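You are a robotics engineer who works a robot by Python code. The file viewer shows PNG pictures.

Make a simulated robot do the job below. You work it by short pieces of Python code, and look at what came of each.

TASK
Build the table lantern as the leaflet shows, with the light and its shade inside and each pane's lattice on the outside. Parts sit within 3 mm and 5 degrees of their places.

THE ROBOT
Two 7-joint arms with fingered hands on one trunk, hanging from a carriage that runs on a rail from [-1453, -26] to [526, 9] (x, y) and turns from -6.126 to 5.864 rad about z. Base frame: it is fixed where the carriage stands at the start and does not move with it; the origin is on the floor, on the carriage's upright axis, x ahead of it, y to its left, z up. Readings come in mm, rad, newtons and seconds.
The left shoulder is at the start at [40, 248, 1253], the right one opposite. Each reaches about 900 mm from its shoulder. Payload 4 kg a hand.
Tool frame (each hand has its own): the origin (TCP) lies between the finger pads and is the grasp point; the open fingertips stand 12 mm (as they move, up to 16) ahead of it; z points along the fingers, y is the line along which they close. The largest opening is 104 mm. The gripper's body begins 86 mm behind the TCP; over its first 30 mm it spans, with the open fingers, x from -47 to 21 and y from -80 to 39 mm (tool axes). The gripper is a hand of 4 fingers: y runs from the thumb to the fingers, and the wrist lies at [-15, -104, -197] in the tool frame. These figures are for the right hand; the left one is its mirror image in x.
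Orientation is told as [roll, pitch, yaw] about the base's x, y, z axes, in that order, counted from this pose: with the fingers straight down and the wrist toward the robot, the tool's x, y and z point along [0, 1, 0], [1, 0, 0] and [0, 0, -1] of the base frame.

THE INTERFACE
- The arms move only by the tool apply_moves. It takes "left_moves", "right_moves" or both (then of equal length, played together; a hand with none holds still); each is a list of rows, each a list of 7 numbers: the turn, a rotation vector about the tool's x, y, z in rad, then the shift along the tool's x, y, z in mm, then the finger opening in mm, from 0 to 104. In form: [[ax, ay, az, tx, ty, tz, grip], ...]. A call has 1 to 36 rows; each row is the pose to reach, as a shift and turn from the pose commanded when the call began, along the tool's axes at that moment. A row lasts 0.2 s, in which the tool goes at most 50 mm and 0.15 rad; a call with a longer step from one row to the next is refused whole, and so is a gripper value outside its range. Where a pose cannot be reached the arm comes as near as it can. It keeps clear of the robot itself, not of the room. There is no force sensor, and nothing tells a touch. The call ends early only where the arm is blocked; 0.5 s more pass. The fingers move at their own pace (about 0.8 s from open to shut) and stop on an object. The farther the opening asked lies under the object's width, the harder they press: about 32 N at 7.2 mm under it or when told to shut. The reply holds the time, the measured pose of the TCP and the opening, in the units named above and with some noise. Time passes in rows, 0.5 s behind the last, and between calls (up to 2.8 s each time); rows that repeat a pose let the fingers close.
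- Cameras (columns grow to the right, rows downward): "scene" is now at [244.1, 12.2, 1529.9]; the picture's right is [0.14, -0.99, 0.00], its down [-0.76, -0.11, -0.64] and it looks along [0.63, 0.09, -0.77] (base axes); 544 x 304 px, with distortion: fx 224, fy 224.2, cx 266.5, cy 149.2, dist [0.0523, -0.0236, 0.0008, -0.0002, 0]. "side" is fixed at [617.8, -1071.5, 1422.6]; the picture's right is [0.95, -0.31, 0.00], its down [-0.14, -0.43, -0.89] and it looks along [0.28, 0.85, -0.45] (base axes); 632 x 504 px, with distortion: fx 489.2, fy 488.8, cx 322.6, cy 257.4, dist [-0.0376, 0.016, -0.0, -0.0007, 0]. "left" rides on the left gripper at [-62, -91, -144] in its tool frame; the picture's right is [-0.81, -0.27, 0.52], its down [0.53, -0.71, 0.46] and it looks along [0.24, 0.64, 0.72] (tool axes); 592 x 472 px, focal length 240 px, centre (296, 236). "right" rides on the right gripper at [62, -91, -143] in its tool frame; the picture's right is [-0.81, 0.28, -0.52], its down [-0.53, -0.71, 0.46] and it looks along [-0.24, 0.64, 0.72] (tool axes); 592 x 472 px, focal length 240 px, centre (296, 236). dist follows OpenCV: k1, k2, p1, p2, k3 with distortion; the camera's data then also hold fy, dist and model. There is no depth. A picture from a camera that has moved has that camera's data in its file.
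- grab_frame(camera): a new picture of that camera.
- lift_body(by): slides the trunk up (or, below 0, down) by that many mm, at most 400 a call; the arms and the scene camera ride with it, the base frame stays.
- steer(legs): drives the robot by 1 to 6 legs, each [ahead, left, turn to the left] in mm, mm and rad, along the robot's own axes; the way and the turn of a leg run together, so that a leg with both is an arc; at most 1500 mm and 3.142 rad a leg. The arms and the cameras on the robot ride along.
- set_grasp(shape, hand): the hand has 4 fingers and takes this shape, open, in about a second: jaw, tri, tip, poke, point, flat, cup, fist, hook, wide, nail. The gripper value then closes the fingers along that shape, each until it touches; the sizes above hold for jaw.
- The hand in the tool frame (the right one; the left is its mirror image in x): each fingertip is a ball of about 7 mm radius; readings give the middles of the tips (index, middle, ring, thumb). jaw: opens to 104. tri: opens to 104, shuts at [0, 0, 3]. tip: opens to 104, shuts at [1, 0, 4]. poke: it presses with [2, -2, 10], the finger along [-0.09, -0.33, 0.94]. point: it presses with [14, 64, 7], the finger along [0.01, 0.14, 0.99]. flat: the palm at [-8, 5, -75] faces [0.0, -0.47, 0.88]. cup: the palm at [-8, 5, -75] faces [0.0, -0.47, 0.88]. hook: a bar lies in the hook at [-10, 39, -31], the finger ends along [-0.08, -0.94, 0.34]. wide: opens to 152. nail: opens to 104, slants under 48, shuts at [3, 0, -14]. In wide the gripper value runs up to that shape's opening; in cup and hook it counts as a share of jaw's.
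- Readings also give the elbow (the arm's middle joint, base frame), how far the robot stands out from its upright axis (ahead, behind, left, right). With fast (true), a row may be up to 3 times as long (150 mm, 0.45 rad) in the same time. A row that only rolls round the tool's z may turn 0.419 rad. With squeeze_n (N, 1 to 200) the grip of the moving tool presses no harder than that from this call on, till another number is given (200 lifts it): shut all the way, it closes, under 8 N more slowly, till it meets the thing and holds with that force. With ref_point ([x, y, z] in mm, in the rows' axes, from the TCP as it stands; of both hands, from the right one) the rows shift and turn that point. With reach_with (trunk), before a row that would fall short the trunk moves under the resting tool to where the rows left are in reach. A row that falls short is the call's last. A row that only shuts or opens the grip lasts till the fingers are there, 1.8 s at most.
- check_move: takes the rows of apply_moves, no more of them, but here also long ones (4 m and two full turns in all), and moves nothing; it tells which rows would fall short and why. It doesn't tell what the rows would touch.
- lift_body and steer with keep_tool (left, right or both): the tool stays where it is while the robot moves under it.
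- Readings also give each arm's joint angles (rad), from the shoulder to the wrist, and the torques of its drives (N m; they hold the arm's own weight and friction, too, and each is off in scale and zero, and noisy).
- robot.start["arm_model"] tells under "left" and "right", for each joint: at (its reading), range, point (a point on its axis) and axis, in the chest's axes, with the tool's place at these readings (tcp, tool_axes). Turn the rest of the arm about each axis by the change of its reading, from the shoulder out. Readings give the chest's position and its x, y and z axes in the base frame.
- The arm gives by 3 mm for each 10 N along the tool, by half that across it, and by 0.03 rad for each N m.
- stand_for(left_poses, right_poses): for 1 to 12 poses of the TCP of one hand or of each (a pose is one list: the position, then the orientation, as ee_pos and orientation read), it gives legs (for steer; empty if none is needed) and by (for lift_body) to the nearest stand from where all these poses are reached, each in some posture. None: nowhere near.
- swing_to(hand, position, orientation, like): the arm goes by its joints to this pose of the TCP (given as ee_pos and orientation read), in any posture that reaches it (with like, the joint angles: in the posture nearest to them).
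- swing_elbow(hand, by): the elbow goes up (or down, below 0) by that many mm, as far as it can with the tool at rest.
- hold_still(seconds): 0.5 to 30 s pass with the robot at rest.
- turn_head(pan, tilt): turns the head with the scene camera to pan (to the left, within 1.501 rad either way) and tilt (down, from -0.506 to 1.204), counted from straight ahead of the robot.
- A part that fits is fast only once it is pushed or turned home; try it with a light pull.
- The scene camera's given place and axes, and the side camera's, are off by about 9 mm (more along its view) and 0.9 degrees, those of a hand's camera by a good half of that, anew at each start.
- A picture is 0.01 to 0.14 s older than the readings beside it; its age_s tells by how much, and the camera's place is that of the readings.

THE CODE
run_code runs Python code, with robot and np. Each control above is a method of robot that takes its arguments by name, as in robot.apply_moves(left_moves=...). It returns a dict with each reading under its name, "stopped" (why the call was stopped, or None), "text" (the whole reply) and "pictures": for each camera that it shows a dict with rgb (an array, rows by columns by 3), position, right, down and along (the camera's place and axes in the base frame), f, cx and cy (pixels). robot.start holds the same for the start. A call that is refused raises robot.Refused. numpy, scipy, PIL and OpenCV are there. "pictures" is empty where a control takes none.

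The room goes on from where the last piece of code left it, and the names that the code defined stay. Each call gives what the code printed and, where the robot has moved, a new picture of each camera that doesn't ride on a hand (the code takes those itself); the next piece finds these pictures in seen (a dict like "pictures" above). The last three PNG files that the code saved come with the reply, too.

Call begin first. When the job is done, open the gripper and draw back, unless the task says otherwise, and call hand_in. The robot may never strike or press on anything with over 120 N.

Request:
begin()

```text
The code runs in /workdir/runs/start0.
time_s: 0.0
left_ee_pos: [575.3, 110.6, 1131.1]
left_orientation: [-0.001, -0.001, 0.001]
left_opening: 104.0
left_shape: jaw
left_fingertips: [[-6.3, 58.1, 3.0], [11.3, 59.2, 3.6], [27.8, 60.1, 0.7], [0.1, -58.6, 1.9]]
left_joint angles: [0.819, 0.068, -0.384, 1.857, 0.14, -1.99, 0.426]
left_joint torques: [17.84, -1.46, 4.04, 4.53, -0.18, 0.96, 0.09]
left_elbow: [296.8, 254.4, 1049.9]
right_ee_pos: [488.2, -394.3, 1114.7]
right_orientation: [-0.001, 0.001, -0.002]
right_opening: 103.8
right_shape: jaw
right_fingertips: [[6.7, 58.0, 2.7], [-11.1, 59.6, 3.9], [-27.8, 58.4, 1.0], [0.2, -58.6, 1.9]]
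right_joint angles: [0.297, 1.267, 0.021, 2.121, 1.147, -1.442, 0.518]
right_joint torques: [9.31, 10.49, 8.45, 0.02, -0.34, 0.86, -0.13]
right_elbow: [95.8, -559.1, 1166.3]
trunk travel left (down, up): [-375.0, 388.0]
robot x, y, heading: [1.2, -1.9, -0.002]
stands out: [652.0, 94.0, 322.0, 636.0]
chest position: [-0.5, -0.0, 1252.5]
chest axes: [[1.0, 0.0, 0.0], [0.0, 1.0, 0.0], [0.0, 0.0, 1.0]]
head pan, tilt: [0.143, 0.876]
at 0 s; pictures: scene, side
```

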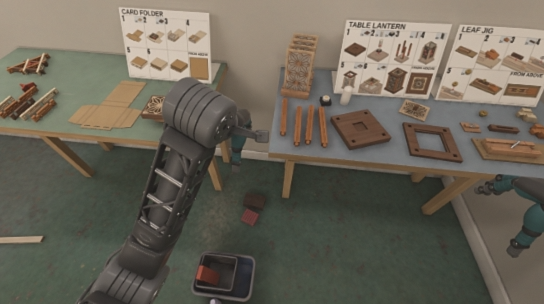

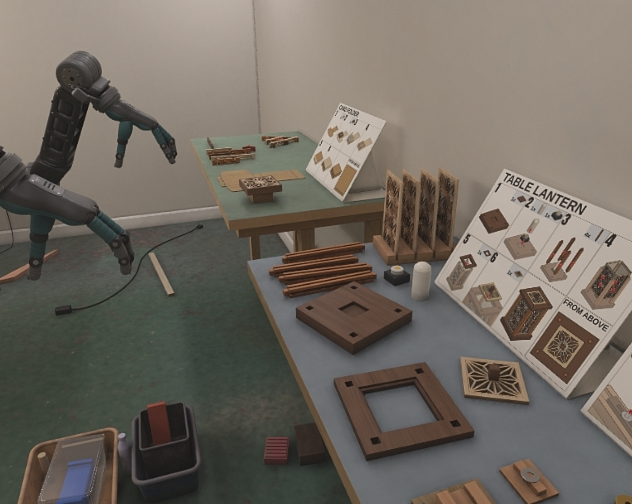

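```python
import numpy as np, cv2, json
from PIL import Image
s=robot.start
print(s.keys())
for k,v in s['pictures'].items():
    print(k,{a:b for a,b in v.items() if a!='rgb'})
print(s['arm_model'])
print(s['text'])
im=Image.fromarray(s['pictures']['side']['rgb']).crop((230,130,632,504)).resize((1206,1122),Image.LANCZOS); im.save('a.png')
im=Image.fromarray(s['pictures']['scene']['rgb']).crop((260,0,544,200)).resize((1420,1000),Image.LANCZOS); im.save('b.png')
```

```text
dict_keys(['stopped', 'text', 'time_s', 'left_ee_pos', 'left_orientation', 'left_opening', 'left_shape', 'left_fingertips', 'left_joint angles', 'left_joint torques', 'left_elbow', 'right_ee_pos', 'right_orientation', 'right_opening', 'right_shape', 'right_fingertips', 'right_joint angles', 'right_joint torques', 'right_elbow', 'trunk travel left (down, up)', 'robot x, y, heading', 'stands out', 'chest position', 'chest axes', 'head pan, tilt', 'pictures', 'arm_model'])
scene {'position': array([ 244.1,   12.2, 1529.9]), 'right': array([ 0.1434, -0.9897,  0.    ]), 'down': array([-0.7608, -0.1103, -0.6395]), 'along': array([ 0.6329,  0.0917, -0.7688]), 'f': 224.0, 'cx': 266.5, 'cy': 149.2, 'fy': 224.2, 'dist': array([ 0.0523, -0.0236,  0.0008, -0.0002,  0.    ]), 'model': 'radial', 'age_s': 0.11}
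right {'position': array([ 397.3, -333.4, 1259.2]), 'right': array([ 0.2767, -0.809 ,  0.5185]), 'down': array([-0.7117, -0.5352, -0.4551]), 'along': array([ 0.6457, -0.243 , -0.7239]), 'f': 239.7, 'cx': 296.0, 'cy': 236.0, 'age_s': 0.105}
left {'position': array([ 484.9,   47.5, 1273.8]), 'right': array([-0.2766, -0.8114, -0.5149]), 'down': array([-0.7136,  0.5323, -0.4555]), 'along': array([ 0.6436,  0.2414, -0.7263]), 'f': 239.7, 'cx': 296.0, 'cy': 236.0, 'age_s': 0.103}
side {'position': array([  617.8, -1071.5,  1422.6]), 'right': array([ 0.9506, -0.3104,  0.    ]), 'down': array([-0.139 , -0.4259, -0.894 ]), 'along': array([ 0.2775,  0.8499, -0.448 ]), 'f': 489.2, 'cx': 322.6, 'cy': 257.4, 'fy': 488.8, 'dist': array([-0.0376,  0.016 , -0.    , -0.0007,  0.    ]), 'model': 'radial', 'age_s': 0.129}
{'left': {'at': [0.81891, 0.06859, -0.38345, 1.85755, 0.13963, -1.98985, 0.42621], 'range': [[-1.15192, 2.96706], [-0.40143, 2.56563], [-2.56563, 2.56563], [0.03491, 2.51327], [-2.86234, 2.86234], [-2.00713, 2.00713], [-3.00197, 3.00197]], 'point': [[40.0, 176.5, 0.0], [40.0, 248.3, 0.0], [110.9, 254.9, -66.3], [296.5, 259.0, -200.8], [370.9, 215.3, -122.3], [471.1, 125.1, 75.1], [504.2, 125.1, 31.2]], 'axis': [[0.0, -1.0, 0.0], [0.683, 0.0, 0.7304], [-0.7287, -0.0685, 0.6814], [-0.2092, -0.9252, -0.3166], [-0.4194, 0.3774, -0.8256], [-0.33, -0.9107, -0.2486], [-0.6018, 0.0001, 0.7986]], 'slides': [False, False, False, False, False, False, False], 'tcp': [575.6, 110.1, -122.2], 'tool_axes': [[-0.0001, 1.0, -0.0002], [1.0, 0.0001, 0.0], [0.0, -0.0002, -1.0]]}, 'right': {'at': [0.29671, 1.26693, 0.02112, 2.11988, 1.14651, -1.44164, 0.51906], 'range': [[-1.15192, 2.96706], [-0.40143, 2.56563], [-2.56563, 2.56563], [0.03491, 2.51327], [-2.86234, 2.86234], [-2.00713, 2.00713],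 [-3.00197, 3.00197]], 'point': [[40.0, -176.5, 0.0], [40.0, -248.3, 0.0], [48.5, -341.1, -27.8], [97.6, -558.1, -83.3], [201.2, -527.8, -39.1], [384.0, -410.0, 60.2], [417.1, -410.0, 16.3]], 'axis': [[0.0, -1.0, 0.0], [-0.9563, 0.0, -0.2923], [0.0875, -0.9542, -0.2862], [-0.2992, -0.2992, 0.9061], [0.7648, 0.4926, 0.4152], [0.3969, -0.8679, 0.2987], [0.6017, 0.0002, -0.7987]], 'slides': [False, False, False, False, False, False, False], 'tcp': [488.4, -395.0, -137.1], 'tool_axes': [[-0.0008, 1.0, -0.0003], [1.0, 0.0008, -0.0001], [-0.0001, -0.0003, -1.0]]}}
time_s: 0.0
left_ee_pos: [575.3, 110.6, 1131.1]
left_orientation: [-0.001, -0.001, 0.001]
left_opening: 104.0
left_shape: jaw
left_fingertips: [[-6.3, 58.1, 3.0], [11.3, 59.2, 3.6], [27.8, 60.1, 0.7], [0.1, -58.6, 1.9]]
left_joint angles: [0.819, 0.068, -0.384, 1.857, 0.14, -1.99, 0.426]
left_joint torques: [17.84, -1.46, 4.04, 4.53, -0.18, 0.96, 0.09]
left_elbow: [296.8, 254.4, 1049.9]
right_ee_pos: [488.2, -394.3, 1114.7]
right_orientation: [-0.001, 0.001, -0.002]
right_opening: 103.8
right_shape: jaw
right_fingertips: [[6.7, 58.0, 2.7], [-11.1, 59.6, 3.9], [-27.8, 58.4, 1.0], [0.2, -58.6, 1.9]]
right_joint angles: [0.297, 1.267, 0.021, 2.121, 1.147, -1.442, 0.518]
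right_joint torques: [9.31, 10.49, 8.45, 0.02, -0.34, 0.86, -0.13]
right_elbow: [95.8, -559.1, 1166.3]
trunk travel left (down, up): [-375.0, 388.0]
robot x, y, heading: [1.2, -1.9, -0.002]
stands out: [652.0, 94.0, 322.0, 636.0]
chest position: [-0.5, -0.0, 1252.5]
chest axes: [[1.0, 0.0, 0.0], [0.0, 1.0, 0.0], [0.0, 0.0, 1.0]]
head pan, tilt: [0.143, 0.876]
at 0 s; pictures: a.png, b.png
```

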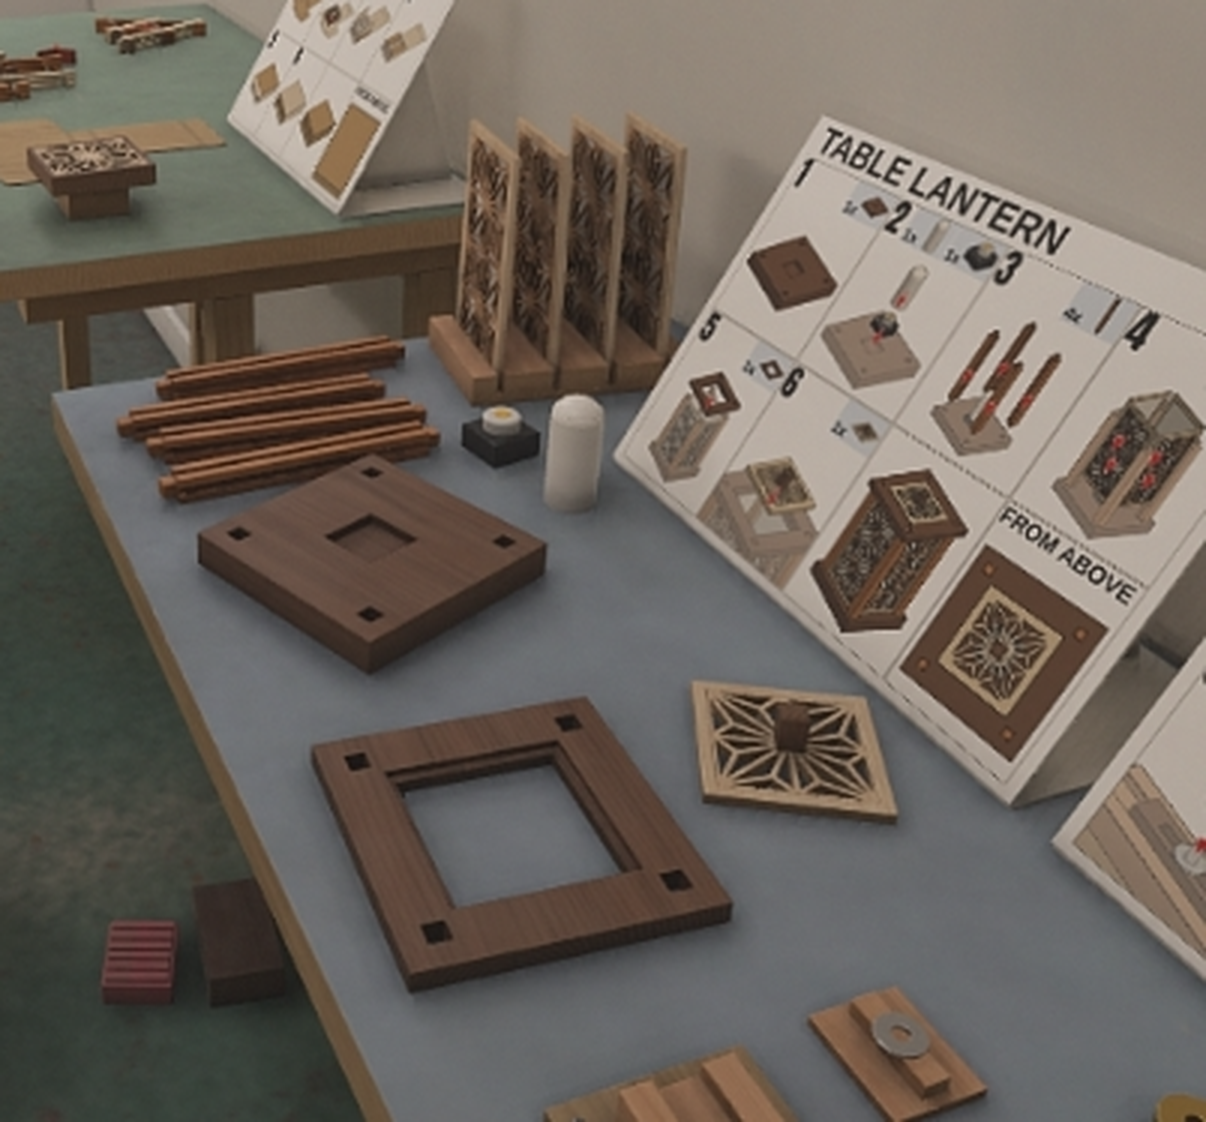

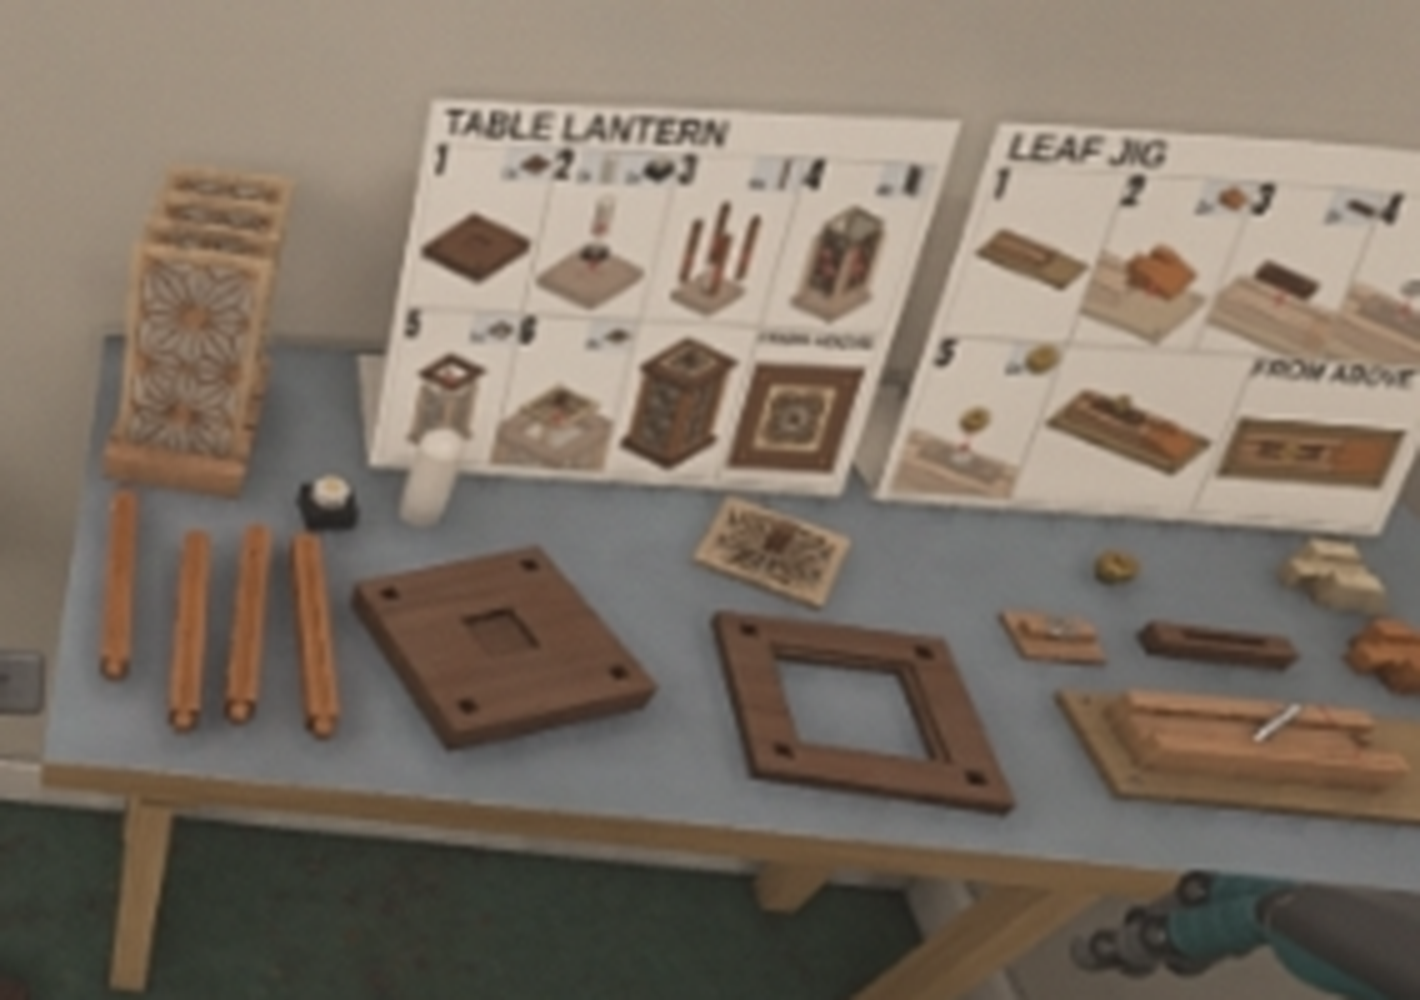

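```python
from scipy.spatial.transform import Rotation as Rot
np.set_printoptions(precision=2,suppress=True,linewidth=170)
def Kd(p):
    K=np.array([[p['f'],0,p['cx']],[0,p.get('fy',p['f']),p['cy']],[0,0,1.]])
    return K,np.array(p.get('dist',np.zeros(5)),float)
def Rc(p):
    M=np.array([p['right'],p['down'],p['along']],float).T
    u,_,vt=np.linalg.svd(M); return u@vt
def ray(p,uv):
    K,d=Kd(p)
    n=cv2.undistortPoints(np.array([[uv]],float),K,d)[0,0]
    v=Rc(p)@np.array([n[0],n[1],1.]); return np.array(p['position'],float),v/np.linalg.norm(v)
def onz(p,uv,z):
    o,v=ray(p,uv); return o+v*(z-o[2])/v[2]
def proj(p,P):
    K,d=Kd(p); P=np.atleast_2d(np.array(P,float))
    Q=(P-p['position'])@Rc(p)
    return cv2.projectPoints(Q,np.zeros(3),np.zeros(3),K,d)[0][:,0]
def tri(*obs):
    A=np.zeros((3,3));b=np.zeros(3);L=[]
    for p,uv in obs:
        o,v=ray(p,uv);M=np.eye(3)-np.outer(v,v);A+=M;b+=M@o;L.append((o,M))
    X=np.linalg.solve(A,b); return X,[round(float(np.linalg.norm(M@(X-o))),1) for o,M in L]
sc=s['pictures']['scene'];sd=s['pictures']['side']
A=lambda x,y:(230+(x+.5)/3-.5,130+(y+.5)/3-.5)
B=lambda x,y:(260+(x+.5)/5-.5,(y+.5)/5-.5)
for n,a,b in [('base h1',(371,471),(390,594)),('base h2',(504,541),(530,565)),('base h3',(370,613),(618,672)),('base h4',(239,533),(467,706)),
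 ('frame h1',(567,722),(748,629)),('f2',(676,880),(925,652)),('f3',(436,931),(975,777)),('f4',(357,761),(784,750)),('table corner',(53,393),(43,765)),('light',(502,414),(331,487)),('shade',(577,400),(440,437)),('knob',(793,712),(781,530)),('pane tl',(472,120),(137,243)),('pane tr',(520,162),(275,255)),('leaf tl',(823,117),(433,100)),('leaf bl',(615,458),(370,465)),('leaf br',(1010,805),(840,497))]:
    print(n,*tri((sd,A(*a)),(sc,B(*b))))
Image.fromarray(s['pictures']['left']['rgb']).save('a.png');Image.fromarray(s['pictures']['right']['rgb']).save('b.png')
```

```text
base h1 [ 984.36 -184.89  875.92] [7.0, 7.0]
base h2 [1036.41 -304.53  876.83] [7.4, 7.4]
base h3 [ 916.96 -356.03  876.73] [6.5, 6.5]
base h4 [ 865.35 -236.99  875.  ] [6.3, 6.3]
frame h1 [ 995.31 -476.37  863.52] [7.2, 7.2]
f2 [ 987.54 -607.53  864.52] [6.2, 6.2]
f3 [ 857.48 -599.61  863.93] [5.9, 5.9]
f4 [ 864.85 -470.79  863.44] [6.0, 6.0]
table corner [789.55  83.98 839.97] [5.0, 5.0]
light [1115.78 -137.42  880.63] [8.5, 8.5]
shade [1132.03 -221.6   931.44] [7.9, 7.9]
knob [1114.33 -524.97  877.15] [6.4, 6.4]
pane tl [1168.5    59.57 1065.29] [10.3, 10.3]
pane tr [1159.07  -54.29 1065.27] [12.3, 12.3]
leaf tl [1344.93 -178.11 1119.11] [10.2, 10.2]
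leaf bl [1196.27 -182.54  850.58] [8.9, 8.9]
leaf br [1202.   -609.48  854.23] [6.6, 6.6]
at 0 s; pictures: a.png, b.png
```

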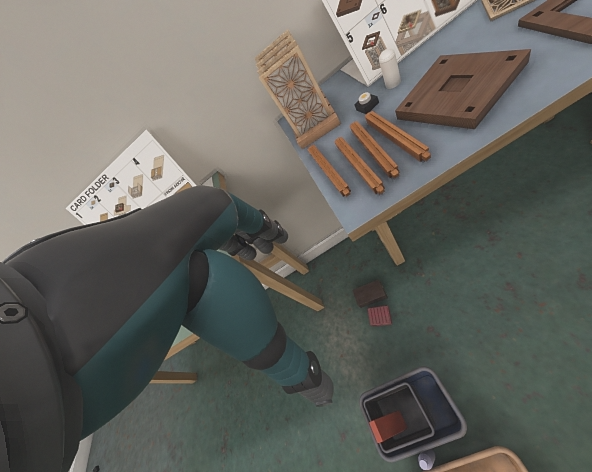

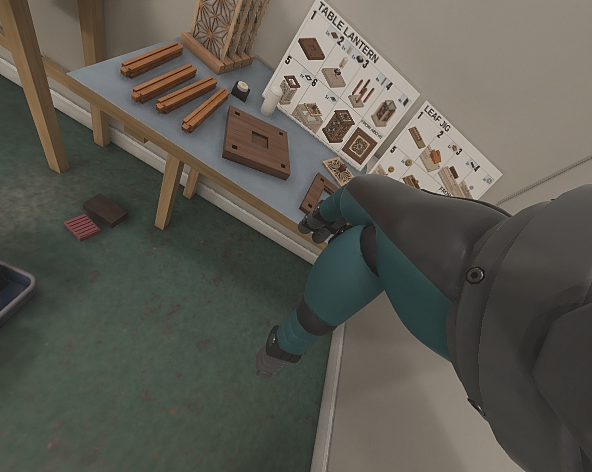

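```python
R0=np.array([[0,1,0],[1,0,0],[0,0,-1.]])
def o2R(o): return Rot.from_euler('xyz',o).as_matrix()@R0
def R2o(R): return Rot.from_matrix(R@R0.T).as_euler('xyz')
def Rz(a): return Rot.from_euler('z',a).as_matrix()
def Ry(a): return Rot.from_euler('y',a).as_matrix()
def Rx(a): return Rot.from_euler('x',a).as_matrix()
D=np.radians
ST={'r':s}
def upd(r):
    if 'left_ee_pos' in r: ST['r']=r
    if r.get('stopped'): print('STOPPED:',r['stopped'])
    return r
def pose(h,r=None):
    r=r or ST['r']; return np.array(r[h+'_ee_pos'],float),o2R(r[h+'_orientation'])
def show(h=None):
    r=ST['r']
    for k in ([h] if h else ['left','right']):
        print(k,r[k+'_ee_pos'],np.degrees(r[k+'_orientation']),'open',r[k+'_opening'],'q',r[k+'_joint angles'],'elb',r[k+'_elbow'])
    print('t',r['time_s'],'robot',r['robot x, y, heading'],'chest',r['chest position'])
r=upd(robot.lift_body(by=100))
r=upd(robot.steer(legs=[[380,0,0]]))
r=upd(robot.steer(legs=[[0,0,-0.4]]))
show()
r=upd(robot.turn_head(pan=0.1,tilt=0.8))
print(r['text'])
g=robot.grab_frame(camera='right');print(g.keys(), g['text'])
Image.fromarray(g['pictures']['right']['rgb']).save('a.png')
g=robot.grab_frame(camera='left');Image.fromarray(g['pictures']['left']['rgb']).save('b.png')
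```

```text
left [956.4, -119.1, 1230.9] [  0.06  -0.06 -23.32] open 104.0 q [0.822, 0.07, -0.384, 1.857, 0.141, -1.991, 0.426] elb [761.6, 126.5, 1154.6]
right [675.5, -549.1, 1215.5] [  0.11   0.   -23.38] open 103.8 q [0.298, 1.264, 0.023, 2.121, 1.147, -1.445, 0.518] elb [254.9, -545.3, 1268.2]
t 6.2 robot [380.5, 4.4, -0.41] chest [383.1, 6.2, 1352.5]
time_s: 7.3
left_ee_pos: [956.1, -119.4, 1230.7]
left_orientation: [0.001, -0.001, -0.409]
left_opening: 104.0
left_shape: jaw
left_fingertips: [[-6.3, 58.1, 3.0], [11.3, 59.2, 3.6], [27.8, 60.1, 0.7], [0.1, -58.6, 1.9]]
left_joint angles: [0.82, 0.07, -0.384, 1.857, 0.141, -1.991, 0.426]
left_joint torques: [18.08, -1.31, 4.11, 4.49, -0.19, 0.92, 0.09]
left_elbow: [761.6, 126.5, 1154.6]
right_ee_pos: [675.1, -549.4, 1215.7]
right_orientation: [0.002, 0.0, -0.408]
right_opening: 103.8
right_shape: jaw
right_fingertips: [[6.7, 58.0, 2.7], [-11.1, 59.6, 3.9], [-27.8, 58.4, 1.0], [0.2, -58.6, 1.9]]
right_joint angles: [0.3, 1.265, 0.021, 2.121, 1.147, -1.447, 0.518]
right_joint torques: [9.33, 10.36, 8.4, 0.07, -0.33, 0.82, -0.1]
right_elbow: [254.9, -545.3, 1268.2]
trunk travel left (down, up): [-474.0, 289.0]
robot x, y, heading: [380.5, 4.4, -0.41]
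stands out: [652.0, 94.0, 322.0, 636.0]
chest position: [383.0, 6.2, 1352.5]
chest axes: [[0.9179, -0.3967, 0.0], [0.3967, 0.9179, 0.0], [0.0, 0.0, 1.0]]
head pan, tilt: [0.099, 0.798]
dict_keys(['stopped', 'text', 'taken', 'pictures']) taken
at 7 s; pictures: scene, side, a.png, b.png
```

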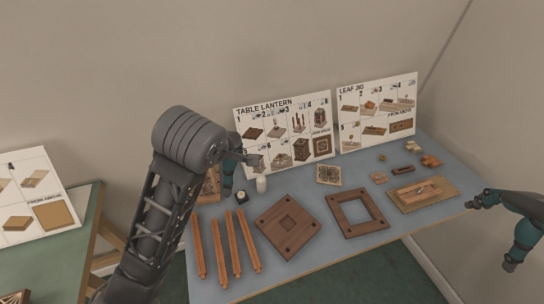

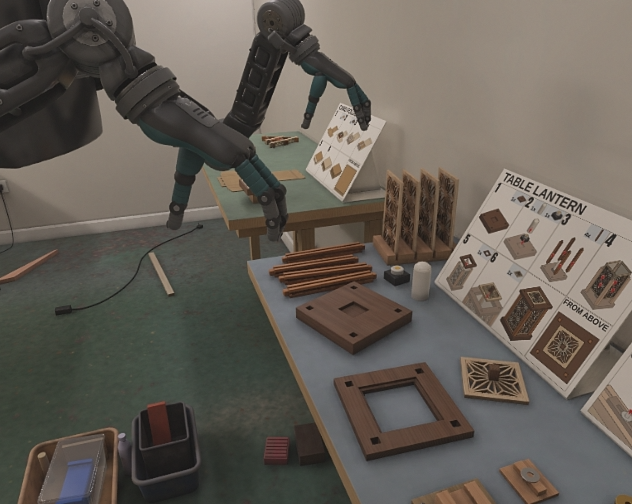

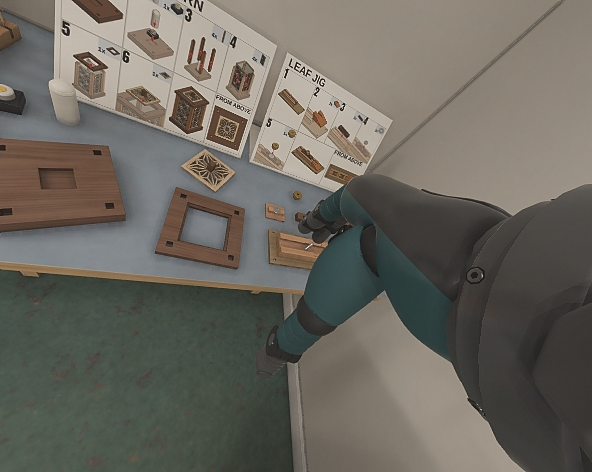

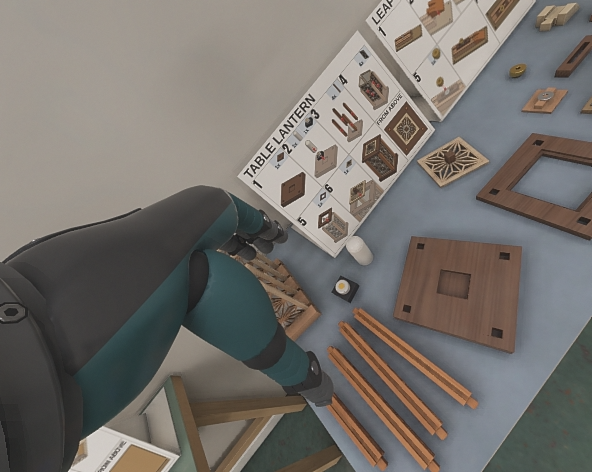

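```python
AM=s['arm_model']
def fk(h,q,full=False):
    m=AM[h];R=np.eye(3);t=np.zeros(3);pts=[];axs=[]
    for i in range(7):
        a=np.array(m['axis'][i]);a=a/np.linalg.norm(a);p=np.array(m['point'][i])
        pts.append(R@p+t);axs.append(R@a)
        Ri=Rot.from_rotvec(a*(q[i]-m['at'][i])).as_matrix()
        t=t+R@(p-Ri@p);R=R@Ri
    P=R@np.array(m['tcp'])+t;T=R@np.array(m['tool_axes']).T
    return (P,T,np.array(pts),np.array(axs)) if full else (P,T)
def chest(r=None):
    r=r or ST['r'];return np.array(r['chest position']),np.array(r['chest axes']).T
c,C=chest();print(C)
for h in ['left','right']:
    P,T=fk(h,ST['r'][h+'_joint angles']);print(c+C@P,c+C.T@P,pose(h)[0])
print(AM['left']['tool_axes'])
```

```text
[[ 0.92  0.4   0.  ]
 [-0.4   0.92  0.  ]
 [ 0.    0.    1.  ]]
[ 955.16 -120.66 1230.35] [ 867.46  335.99 1230.35] [ 956.1 -119.4 1230.7]
[ 674.22 -549.55 1216.08] [ 987.32 -162.51 1216.08] [ 675.1 -549.4 1215.7]
[[-0.0001, 1.0, -0.0002], [1.0, 0.0001, 0.0], [0.0, -0.0002, -1.0]]
at 7 s; pictures: none, as the robot has not moved
```

```python
from scipy.optimize import least_squares
GR={'left':104.,'right':104.}
def rows_to(h,way,grip=None,step=40.,astep=0.12,base=None,ease=True):
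    P0,T0=base or pose(h);rows=[];Pa,Ta=P0,T0;g0=GR[h]
    for w in way:
        Pb=np.array(w[0],float) if w[0] is not None else Pa;Tb=w[1] if w[1] is not None else Ta
        g=w[2] if len(w)>2 else (grip if grip is not None else g0)
        rv=Rot.from_matrix(Ta.T@Tb).as_rotvec()
        n=max(1,int(np.ceil(max(np.linalg.norm(Pb-Pa)/step,np.linalg.norm(rv)/astep))))
        for i in range(1,n+1):
            f=i/n;P=Pa+(Pb-Pa)*f;T=Ta@Rot.from_rotvec(rv*f).as_matrix()
            rows.append(list(Rot.from_matrix(T0.T@T).as_rotvec())+list(T0.T@(P-P0))+[g])
        Pa,Ta,g0=Pb,Tb,g
    return [[float(x) for x in r_] for r_ in rows]
def rebase(rows,k):
    b=rows[k-1];Rb=Rot.from_rotvec(b[:3]);out=[]
    for r_ in rows[k:]:
        out.append([float(x) for x in list((Rb.inv()*Rot.from_rotvec(r_[:3])).as_rotvec())+list(Rb.inv().apply(np.array(r_[3:6])-b[3:6]))+[r_[6]]])
    return out
def play(h,rows,**kw):
    while rows:
        r=upd(robot.apply_moves(**{h+'_moves':rows[:36]},**kw));GR[h]=rows[:36][-1][6]
        if r.get('stopped') or len(rows)<=36: break
        rows=rebase(rows,36)
    return r
def err(h,P,T):
    p,t=pose(h);return np.array(P)-p,np.degrees(Rot.from_matrix(T@t.T).as_rotvec())
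def mv(h,P=None,T=None,grip=None,step=40.,astep=0.12,via=(),fix=0,quiet=False,**kw):
    p,t=pose(h);P=p if P is None else np.array(P,float);T=t if T is None else T
    r=play(h,rows_to(h,list(via)+[(P,T)],grip,step,astep),**kw)
    for i in range(fix):
        e,a=err(h,P,T)
        if r.get('stopped') or (np.linalg.norm(e)<0.5 and np.linalg.norm(a)<0.2): break
        r=play(h,rows_to(h,[(P,T)],grip,step,astep))
    e,a=err(h,P,T)
    if not quiet: print(h,'at',pose(h)[0],'err',e,a,'open',r[h+'_opening'],'t',r['time_s'])
    return r
def rel(h,d=(0,0,0),rv=(0,0,0),grip=None,step=40.,astep=0.12,quiet=False,**kw):
    p,t=pose(h);return mv(h,p+np.array(d,float),Rot.from_rotvec(rv).as_matrix()@t,grip,step,astep,quiet=quiet,**kw)
def setgrip(h,g,n=1,**kw):
    r=play(h,[[0,0,0,0,0,0,float(g)]]*n,**kw);print(h,'open',r[h+'_opening'],'tips',r[h+'_fingertips']);return r
def chk(h,way):
    rows=rows_to(h,way,step=150,astep=0.4)
    r=robot.check_move(**{h+'_moves':rows[:36]});print(r['text']);return r
PICS={}
def snap(cam,name=None,save=None,scale=2):
    p=robot.grab_frame(camera=cam)['pictures'][cam];p['cam']=cam
    if cam in('left','right'): p['tool']=pose(cam)
    p['st']={k:v for k,v in ST['r'].items() if k not in('pictures','text')}
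    if name: PICS[name]=p
    if save:
        im=Image.fromarray(p['rgb']);im.resize((im.width*scale,im.height*scale),Image.LANCZOS).save(save)
    return p
def crop(p,box,save,k=4,grid=True):
    x0,y0,x1,y1=[int(round(b)) for b in box]
    im=np.array(Image.fromarray(p['rgb']).crop((x0,y0,x1,y1)).resize(((x1-x0)*k,(y1-y0)*k),Image.BICUBIC))
    if grid:
        for x in range((x0//10+1)*10,x1,10):
            X=int((x-x0+.5)*k);cv2.line(im,(X,0),(X,8),(255,255,0),1)
            if x%20==0: cv2.putText(im,str(x),(X-12,20),0,0.4,(255,255,0),1)
        for y in range((y0//10+1)*10,y1,10):
            Y=int((y-y0+.5)*k);cv2.line(im,(0,Y),(8,Y),(255,255,0),1)
            if y%20==0: cv2.putText(im,str(y),(10,Y+4),0,0.4,(255,255,0),1)
    if save: Image.fromarray(im).save(save)
    return im
def ik(h,P,T,q0=None,ch=None,w=0.5):
    c,C=ch or chest();Pl=C.T@(np.array(P)-c);Tl=C.T@T
    rg=np.array(AM[h]['range']);q0=np.clip(np.array(q0 if q0 is not None else ST['r'][h+'_joint angles']),rg[:,0]+.011,rg[:,1]-.011)
    def f(q):
        p,t=fk(h,q);return np.r_[p-Pl,300*Rot.from_matrix(t@Tl.T).as_rotvec(),w*(q-q0)]
    o=least_squares(f,q0,bounds=(rg[:,0]+.01,rg[:,1]-.01),max_nfev=40)
    return o.x,np.linalg.norm(o.fun[:6])
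# nominal hand camera mounts
MNT={}
for h in ['left','right']:
    p=s['pictures'][h];P,T=pose(h,s);MNT[h]=(T.T@(p['position']-P),T.T@Rc(p));print(h,MNT[h])
def look(h,campos,target,T_hint):
    # tool pose whose camera sits at campos, looks at target, nearest in rotation to T_hint
    a=np.array(target,float)-campos;a/=np.linalg.norm(a);b=T_hint@MNT[h][1][:,2]
    ax=np.cross(b,a);T=Rot.from_rotvec(ax/np.linalg.norm(ax)*np.arctan2(np.linalg.norm(ax),a@b)).as_matrix()@T_hint
    return np.array(campos)-T@MNT[h][0],T
P,T=look('right',np.array([1020,-400,1110.]),[1270,-395,980],o2R([0,0,0]));print(P,np.degrees(R2o(T)),ik('right',P,T))
```

```text
left (array([ -63.15,  -90.32, -142.73]), array([[-0.81,  0.53,  0.24],
       [-0.28, -0.71,  0.64],
       [ 0.52,  0.45,  0.73]]))
right (array([  60.57,  -91.17, -144.47]), array([[-0.81, -0.54, -0.24],
       [ 0.28, -0.71,  0.65],
       [-0.52,  0.46,  0.72]]))
[1165.58 -416.18 1003.24] [  5.12 -20.98  12.55] (array([ 1.25,  0.01, -1.27,  0.18,  2.17, -0.48, -1.08]), np.float64(71.88566802937657))
at 7 s; pictures: none, as the robot has not moved
```

```python
def drive(x=None,hd=None,**kw):
    X,Y,H=ST['r']['robot x, y, heading'];legs=[]
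    if x is not None:
        d=np.array([x-X,(x-X)*35/1979]);l=Rz(-H)[:2,:2]@d;legs.append([float(l[0]),float(l[1]),0.])
    if hd is not None: legs.append([0.,0.,float(hd-H)])
    r=upd(robot.steer(legs=legs,**kw));print(r['robot x, y, heading']);return r
drive(500,-0.2)
show()
P,T=look('right',np.array([960,-400,1170.]),[1270,-420,930],o2R([0,0,0]));print(P,np.degrees(R2o(T)),ik('right',P,T))
chk('right',[(P,T)])
```

```text
[504.1, 11.0, -0.195]
left [1090.6, 6.0, 1230.7] [ -0.06   0.06 -11.17] open 104.0 q [0.82, 0.07, -0.382, 1.857, 0.141, -1.991, 0.426] elb [846.3, 207.1, 1151.6]
right [907.7, -472.9, 1216.3] [  0.     0.06 -11.  ] open 103.8 q [0.3, 1.265, 0.021, 2.121, 1.147, -1.447, 0.518] elb [492.6, -559.6, 1268.9]
t 9.5 robot [504.1, 11.0, -0.195] chest [504.1, 9.5, 1352.3]
[1082.84 -427.99 1039.7 ] [  5.63 -10.64   8.63] (array([ 0.53,  0.73, -0.36,  1.51,  1.02, -0.99, -0.12]), np.float64(0.0019844768203670605))
every row is in reach
right fingertips at the last pose, as now bent (base frame): [[1139.0, -413.0, 1048.0], [1143.0, -430.0, 1046.0], [1145.0, -447.0, 1048.0], [1026.0, -437.0, 1027.0]]
at 9 s; pictures: scene, side
```

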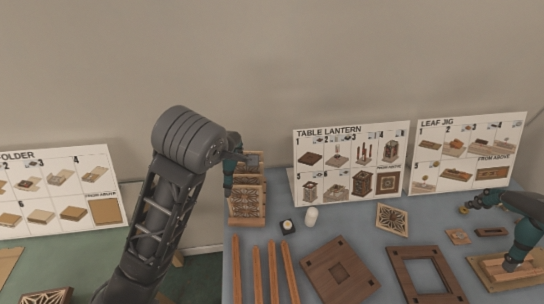

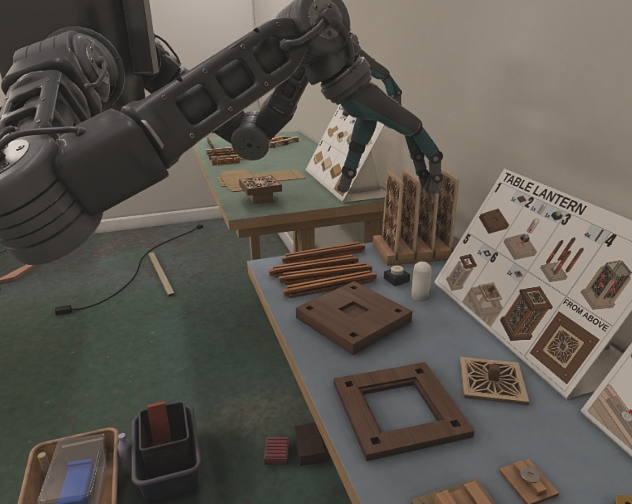

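```python
snap('right','r0');snap('left','l0')
mv('right',[1130,-500,1060],o2R(D([0,-8,0])))
p=snap('right','r1','a.png')
```

```text
right at [1129.8 -497.7 1061.7] err [ 0.2 -2.3 -1.7] [-0.   -0.27  0.11] open 103.8 t 11.3
at 11 s; pictures: scene, side, a.png
```

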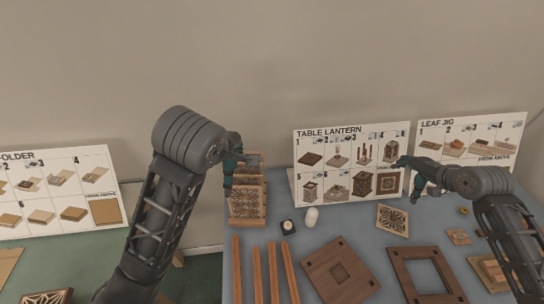

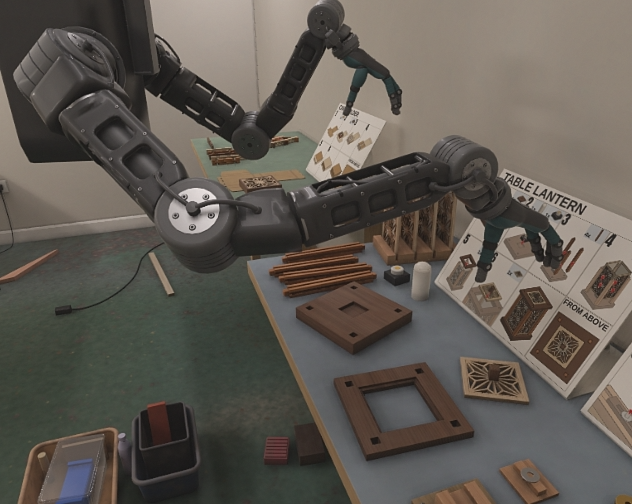

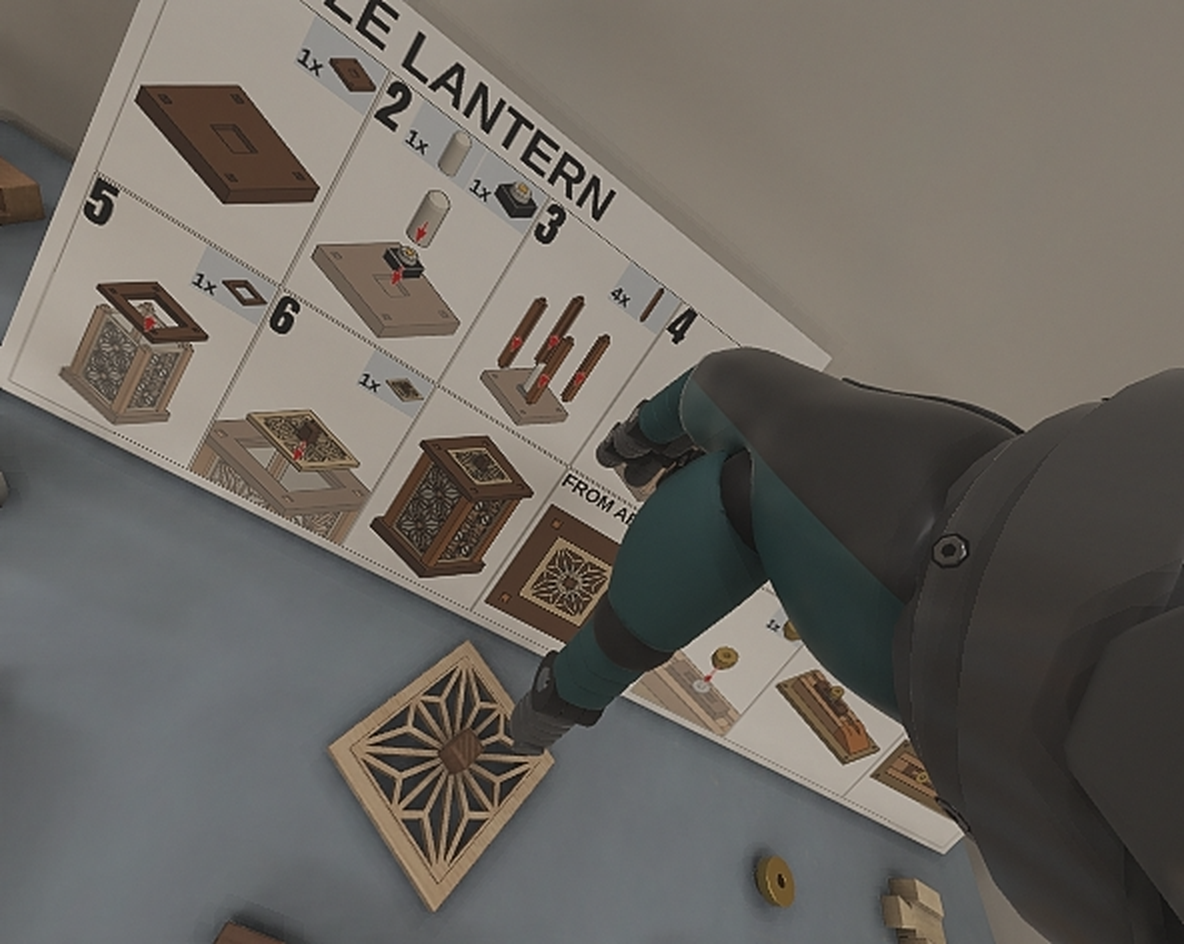

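```python
mv('right',[1160,-640,1050],o2R(D([0,-12,0])))
p=snap('right','r2')
def rect(p,O,U,V,w,hh,k):
    u,v=np.meshgrid(np.arange(int(w*k))/k,np.arange(int(hh*k))/k)
    Pw=np.array(O,float)+u[...,None]*np.array(U,float)+v[...,None]*np.array(V,float)
    Q=(Pw-p['position'])@Rc(p);K,d=Kd(p)
    x=Q[...,0]/Q[...,2];y=Q[...,1]/Q[...,2];r2=x*x+y*y;f=1+d[0]*r2+d[1]*r2*r2+d[4]*r2**3
    xd=x*f+2*d[2]*x*y+d[3]*(r2+2*x*x);yd=y*f+d[2]*(r2+2*y*y)+2*d[3]*x*y
    mx=(K[0,0]*xd+K[0,2]).astype('f4');my=(K[1,1]*yd+K[1,2]).astype('f4');mx[Q[...,2]<1]=-9
    return cv2.remap(p['rgb'],mx,my,cv2.INTER_CUBIC)
V=np.array([1196-1345,0,850-1119.]);V/=np.linalg.norm(V)
for n,f in(('r1','a.png'),('r2','b.png')):
    Image.fromarray(rect(PICS[n],[1345,-160,1119],[0,-1,0],V,470,320,3)).save(f)
```

```text
right at [1159.9 -642.8 1049.3] err [0.1 2.8 0.7] [-0.06  0.38 -0.13] open 103.8 t 13.0
at 13 s; pictures: scene, side, a.png, b.png
```

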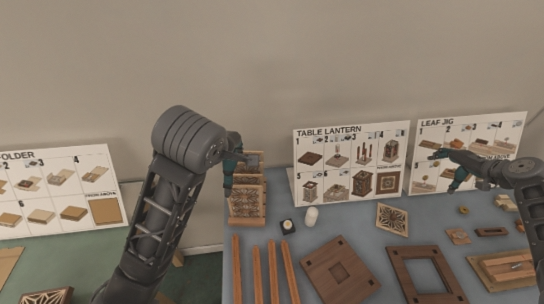

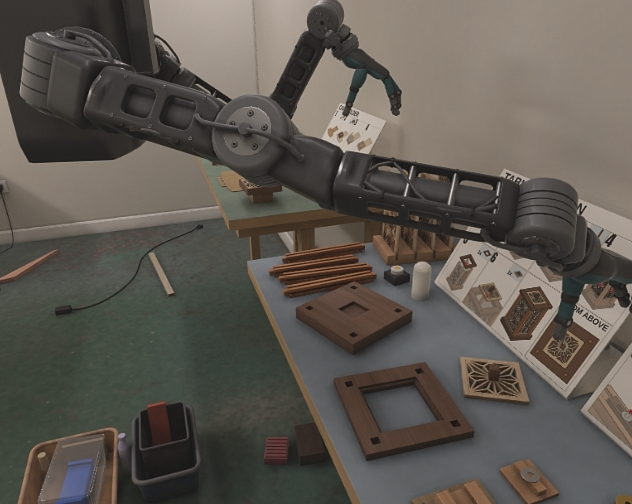

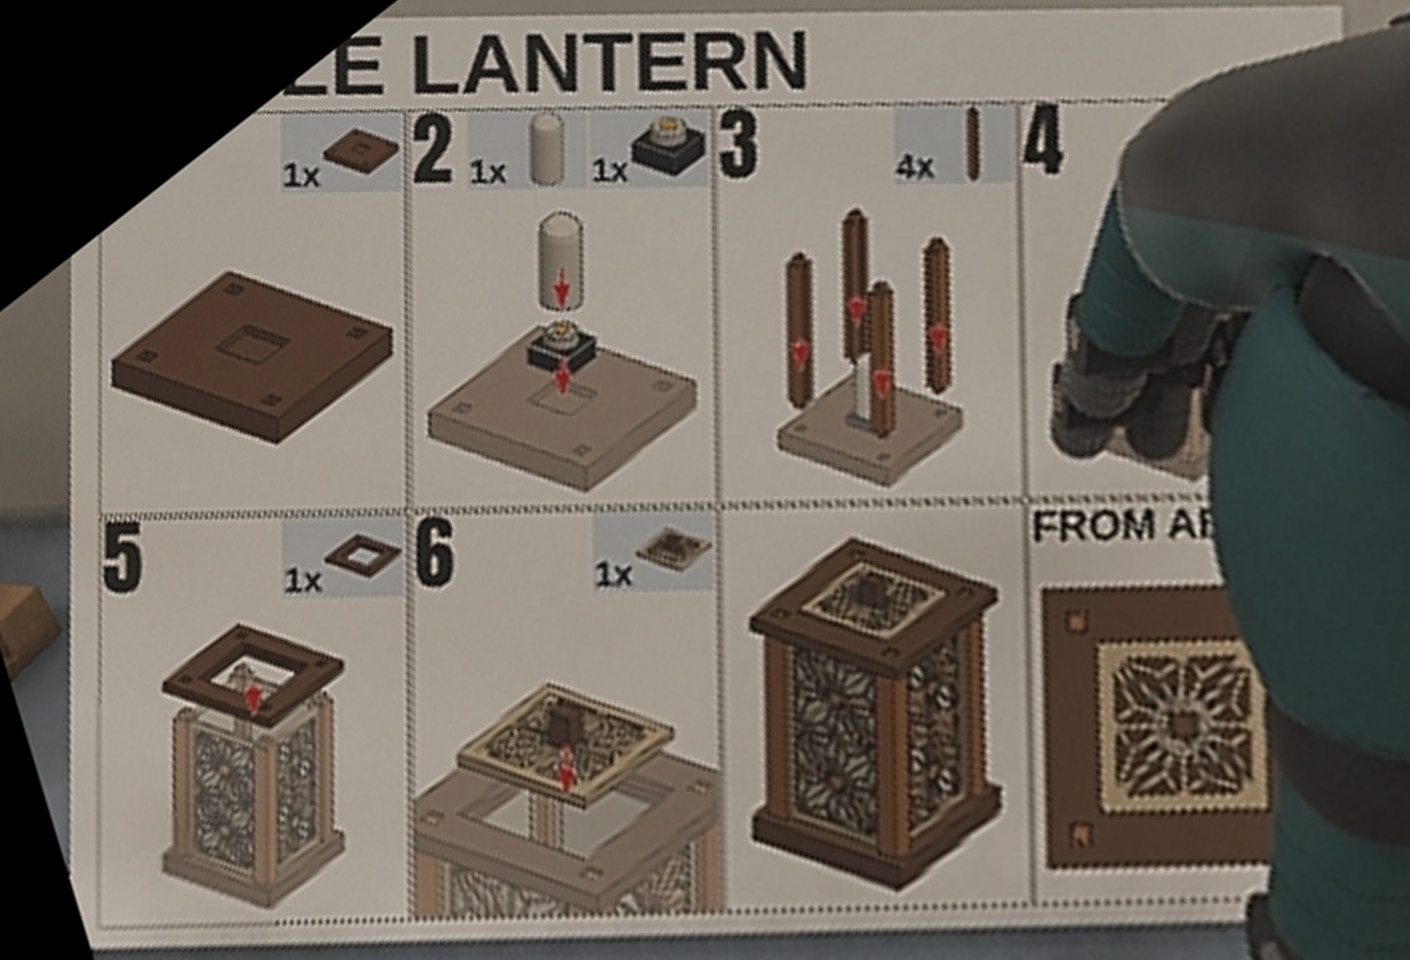

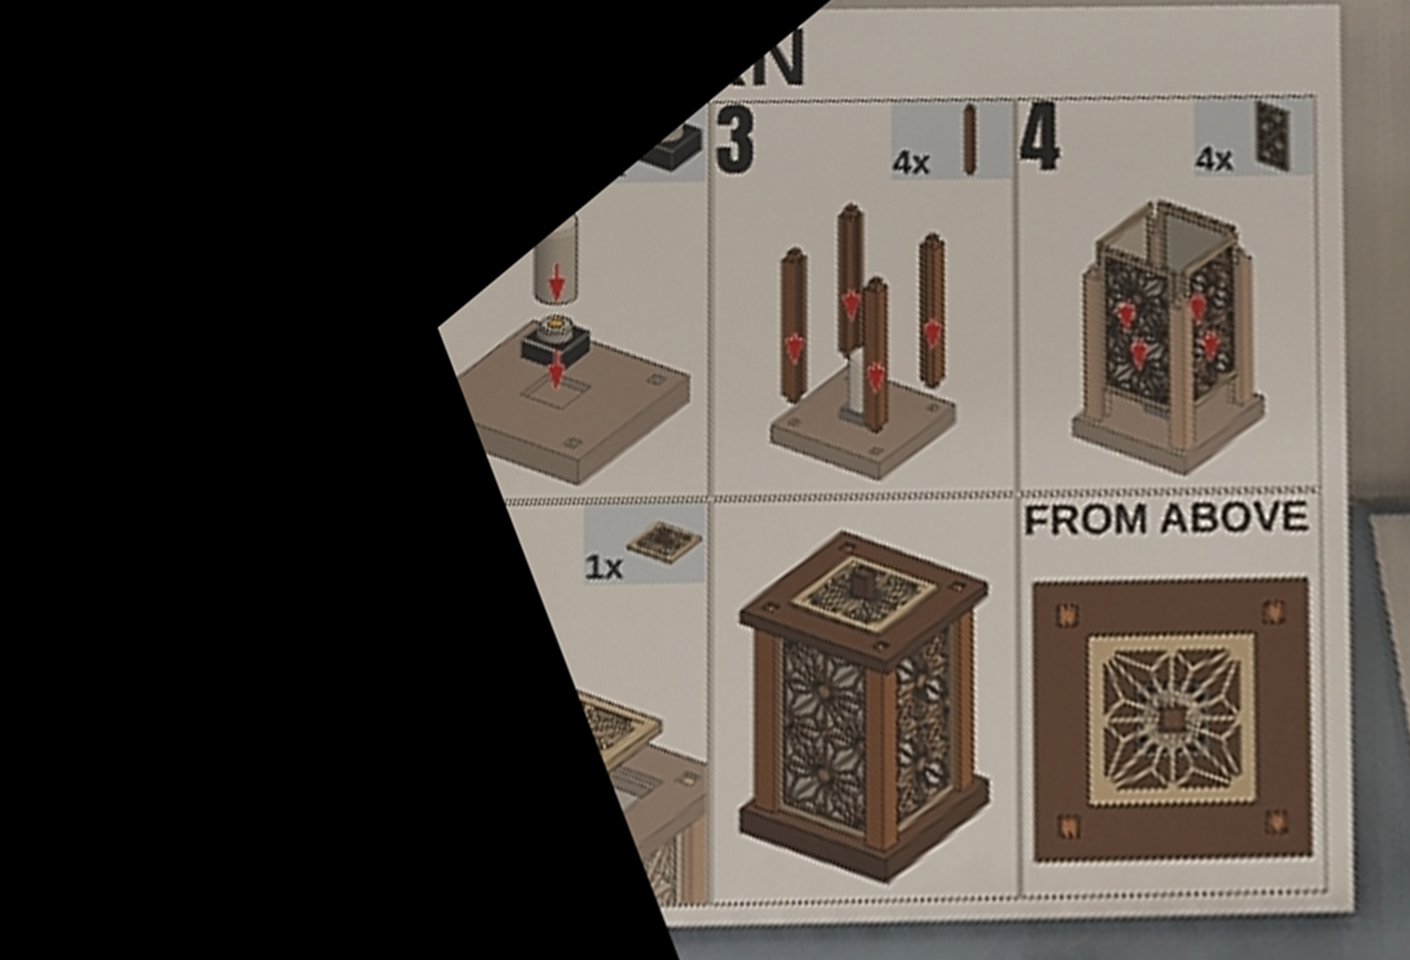

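```python
views=[([1040,-600,1020],[0,0,0]),([960,-560,1000],[0,12,15]),([950,-400,1020],[0,10,0]),([900,-340,1000],[0,0,-25]),([980,-290,1000],[10,15,30]),([980,-190,1010],[-10,10,10]),([940,-100,980],[0,10,30])]
ims=[]
for i,(P,o) in enumerate(views):
    q,e=ik('right',P,o2R(D(o)))
    if e>1: print('skip',i,e);continue
    mv('right',P,o2R(D(o)));upd(robot.hold_still(seconds=0.5))
    ims.append(snap('right','rc%d'%i)['rgb'])
def mosaic(ims,f,n=2):
    ims=list(ims)
    while len(ims)%n: ims.append(np.zeros_like(ims[0]))
    Image.fromarray(np.vstack([np.hstack(ims[i:i+n]) for i in range(0,len(ims),n)])).save(f)
mosaic(ims[:4],'a.png');mosaic(ims[4:],'b.png')
```

```text
right at [1039.5 -596.5 1018.9] err [ 0.5 -3.5  1.1] [0.34 0.11 0.4 ] open 103.8 t 14.5
right at [ 958.6 -561.  1000.1] err [ 1.4  1.  -0.1] [-0.11 -0.24 -0.55] open 103.8 t 16.1
right at [ 951.4 -404.2 1021.3] err [-1.4  4.2 -1.3] [-0.11  0.2   0.13] open 103.8 t 18.3
right at [ 901.7 -339.2  999.6] err [-1.7 -0.8  0.4] [0.08 0.03 0.21] open 103.8 t 20.2
right at [ 979.6 -289.4  999.4] err [ 0.4 -0.6  0.6] [ 0.14  0.26 -0.09] open 103.8 t 23.0
right at [ 980.9 -191.1 1011.3] err [-0.9  1.1 -1.3] [-0.08 -0.04  0.1 ] open 103.8 t 24.7
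right at [939.8 -99.4 980.1] err [ 0.2 -0.6 -0.1] [0.03 0.05 0.02] open 103.8 t 26.2
at 27 s; pictures: scene, side, a.png, b.png
```

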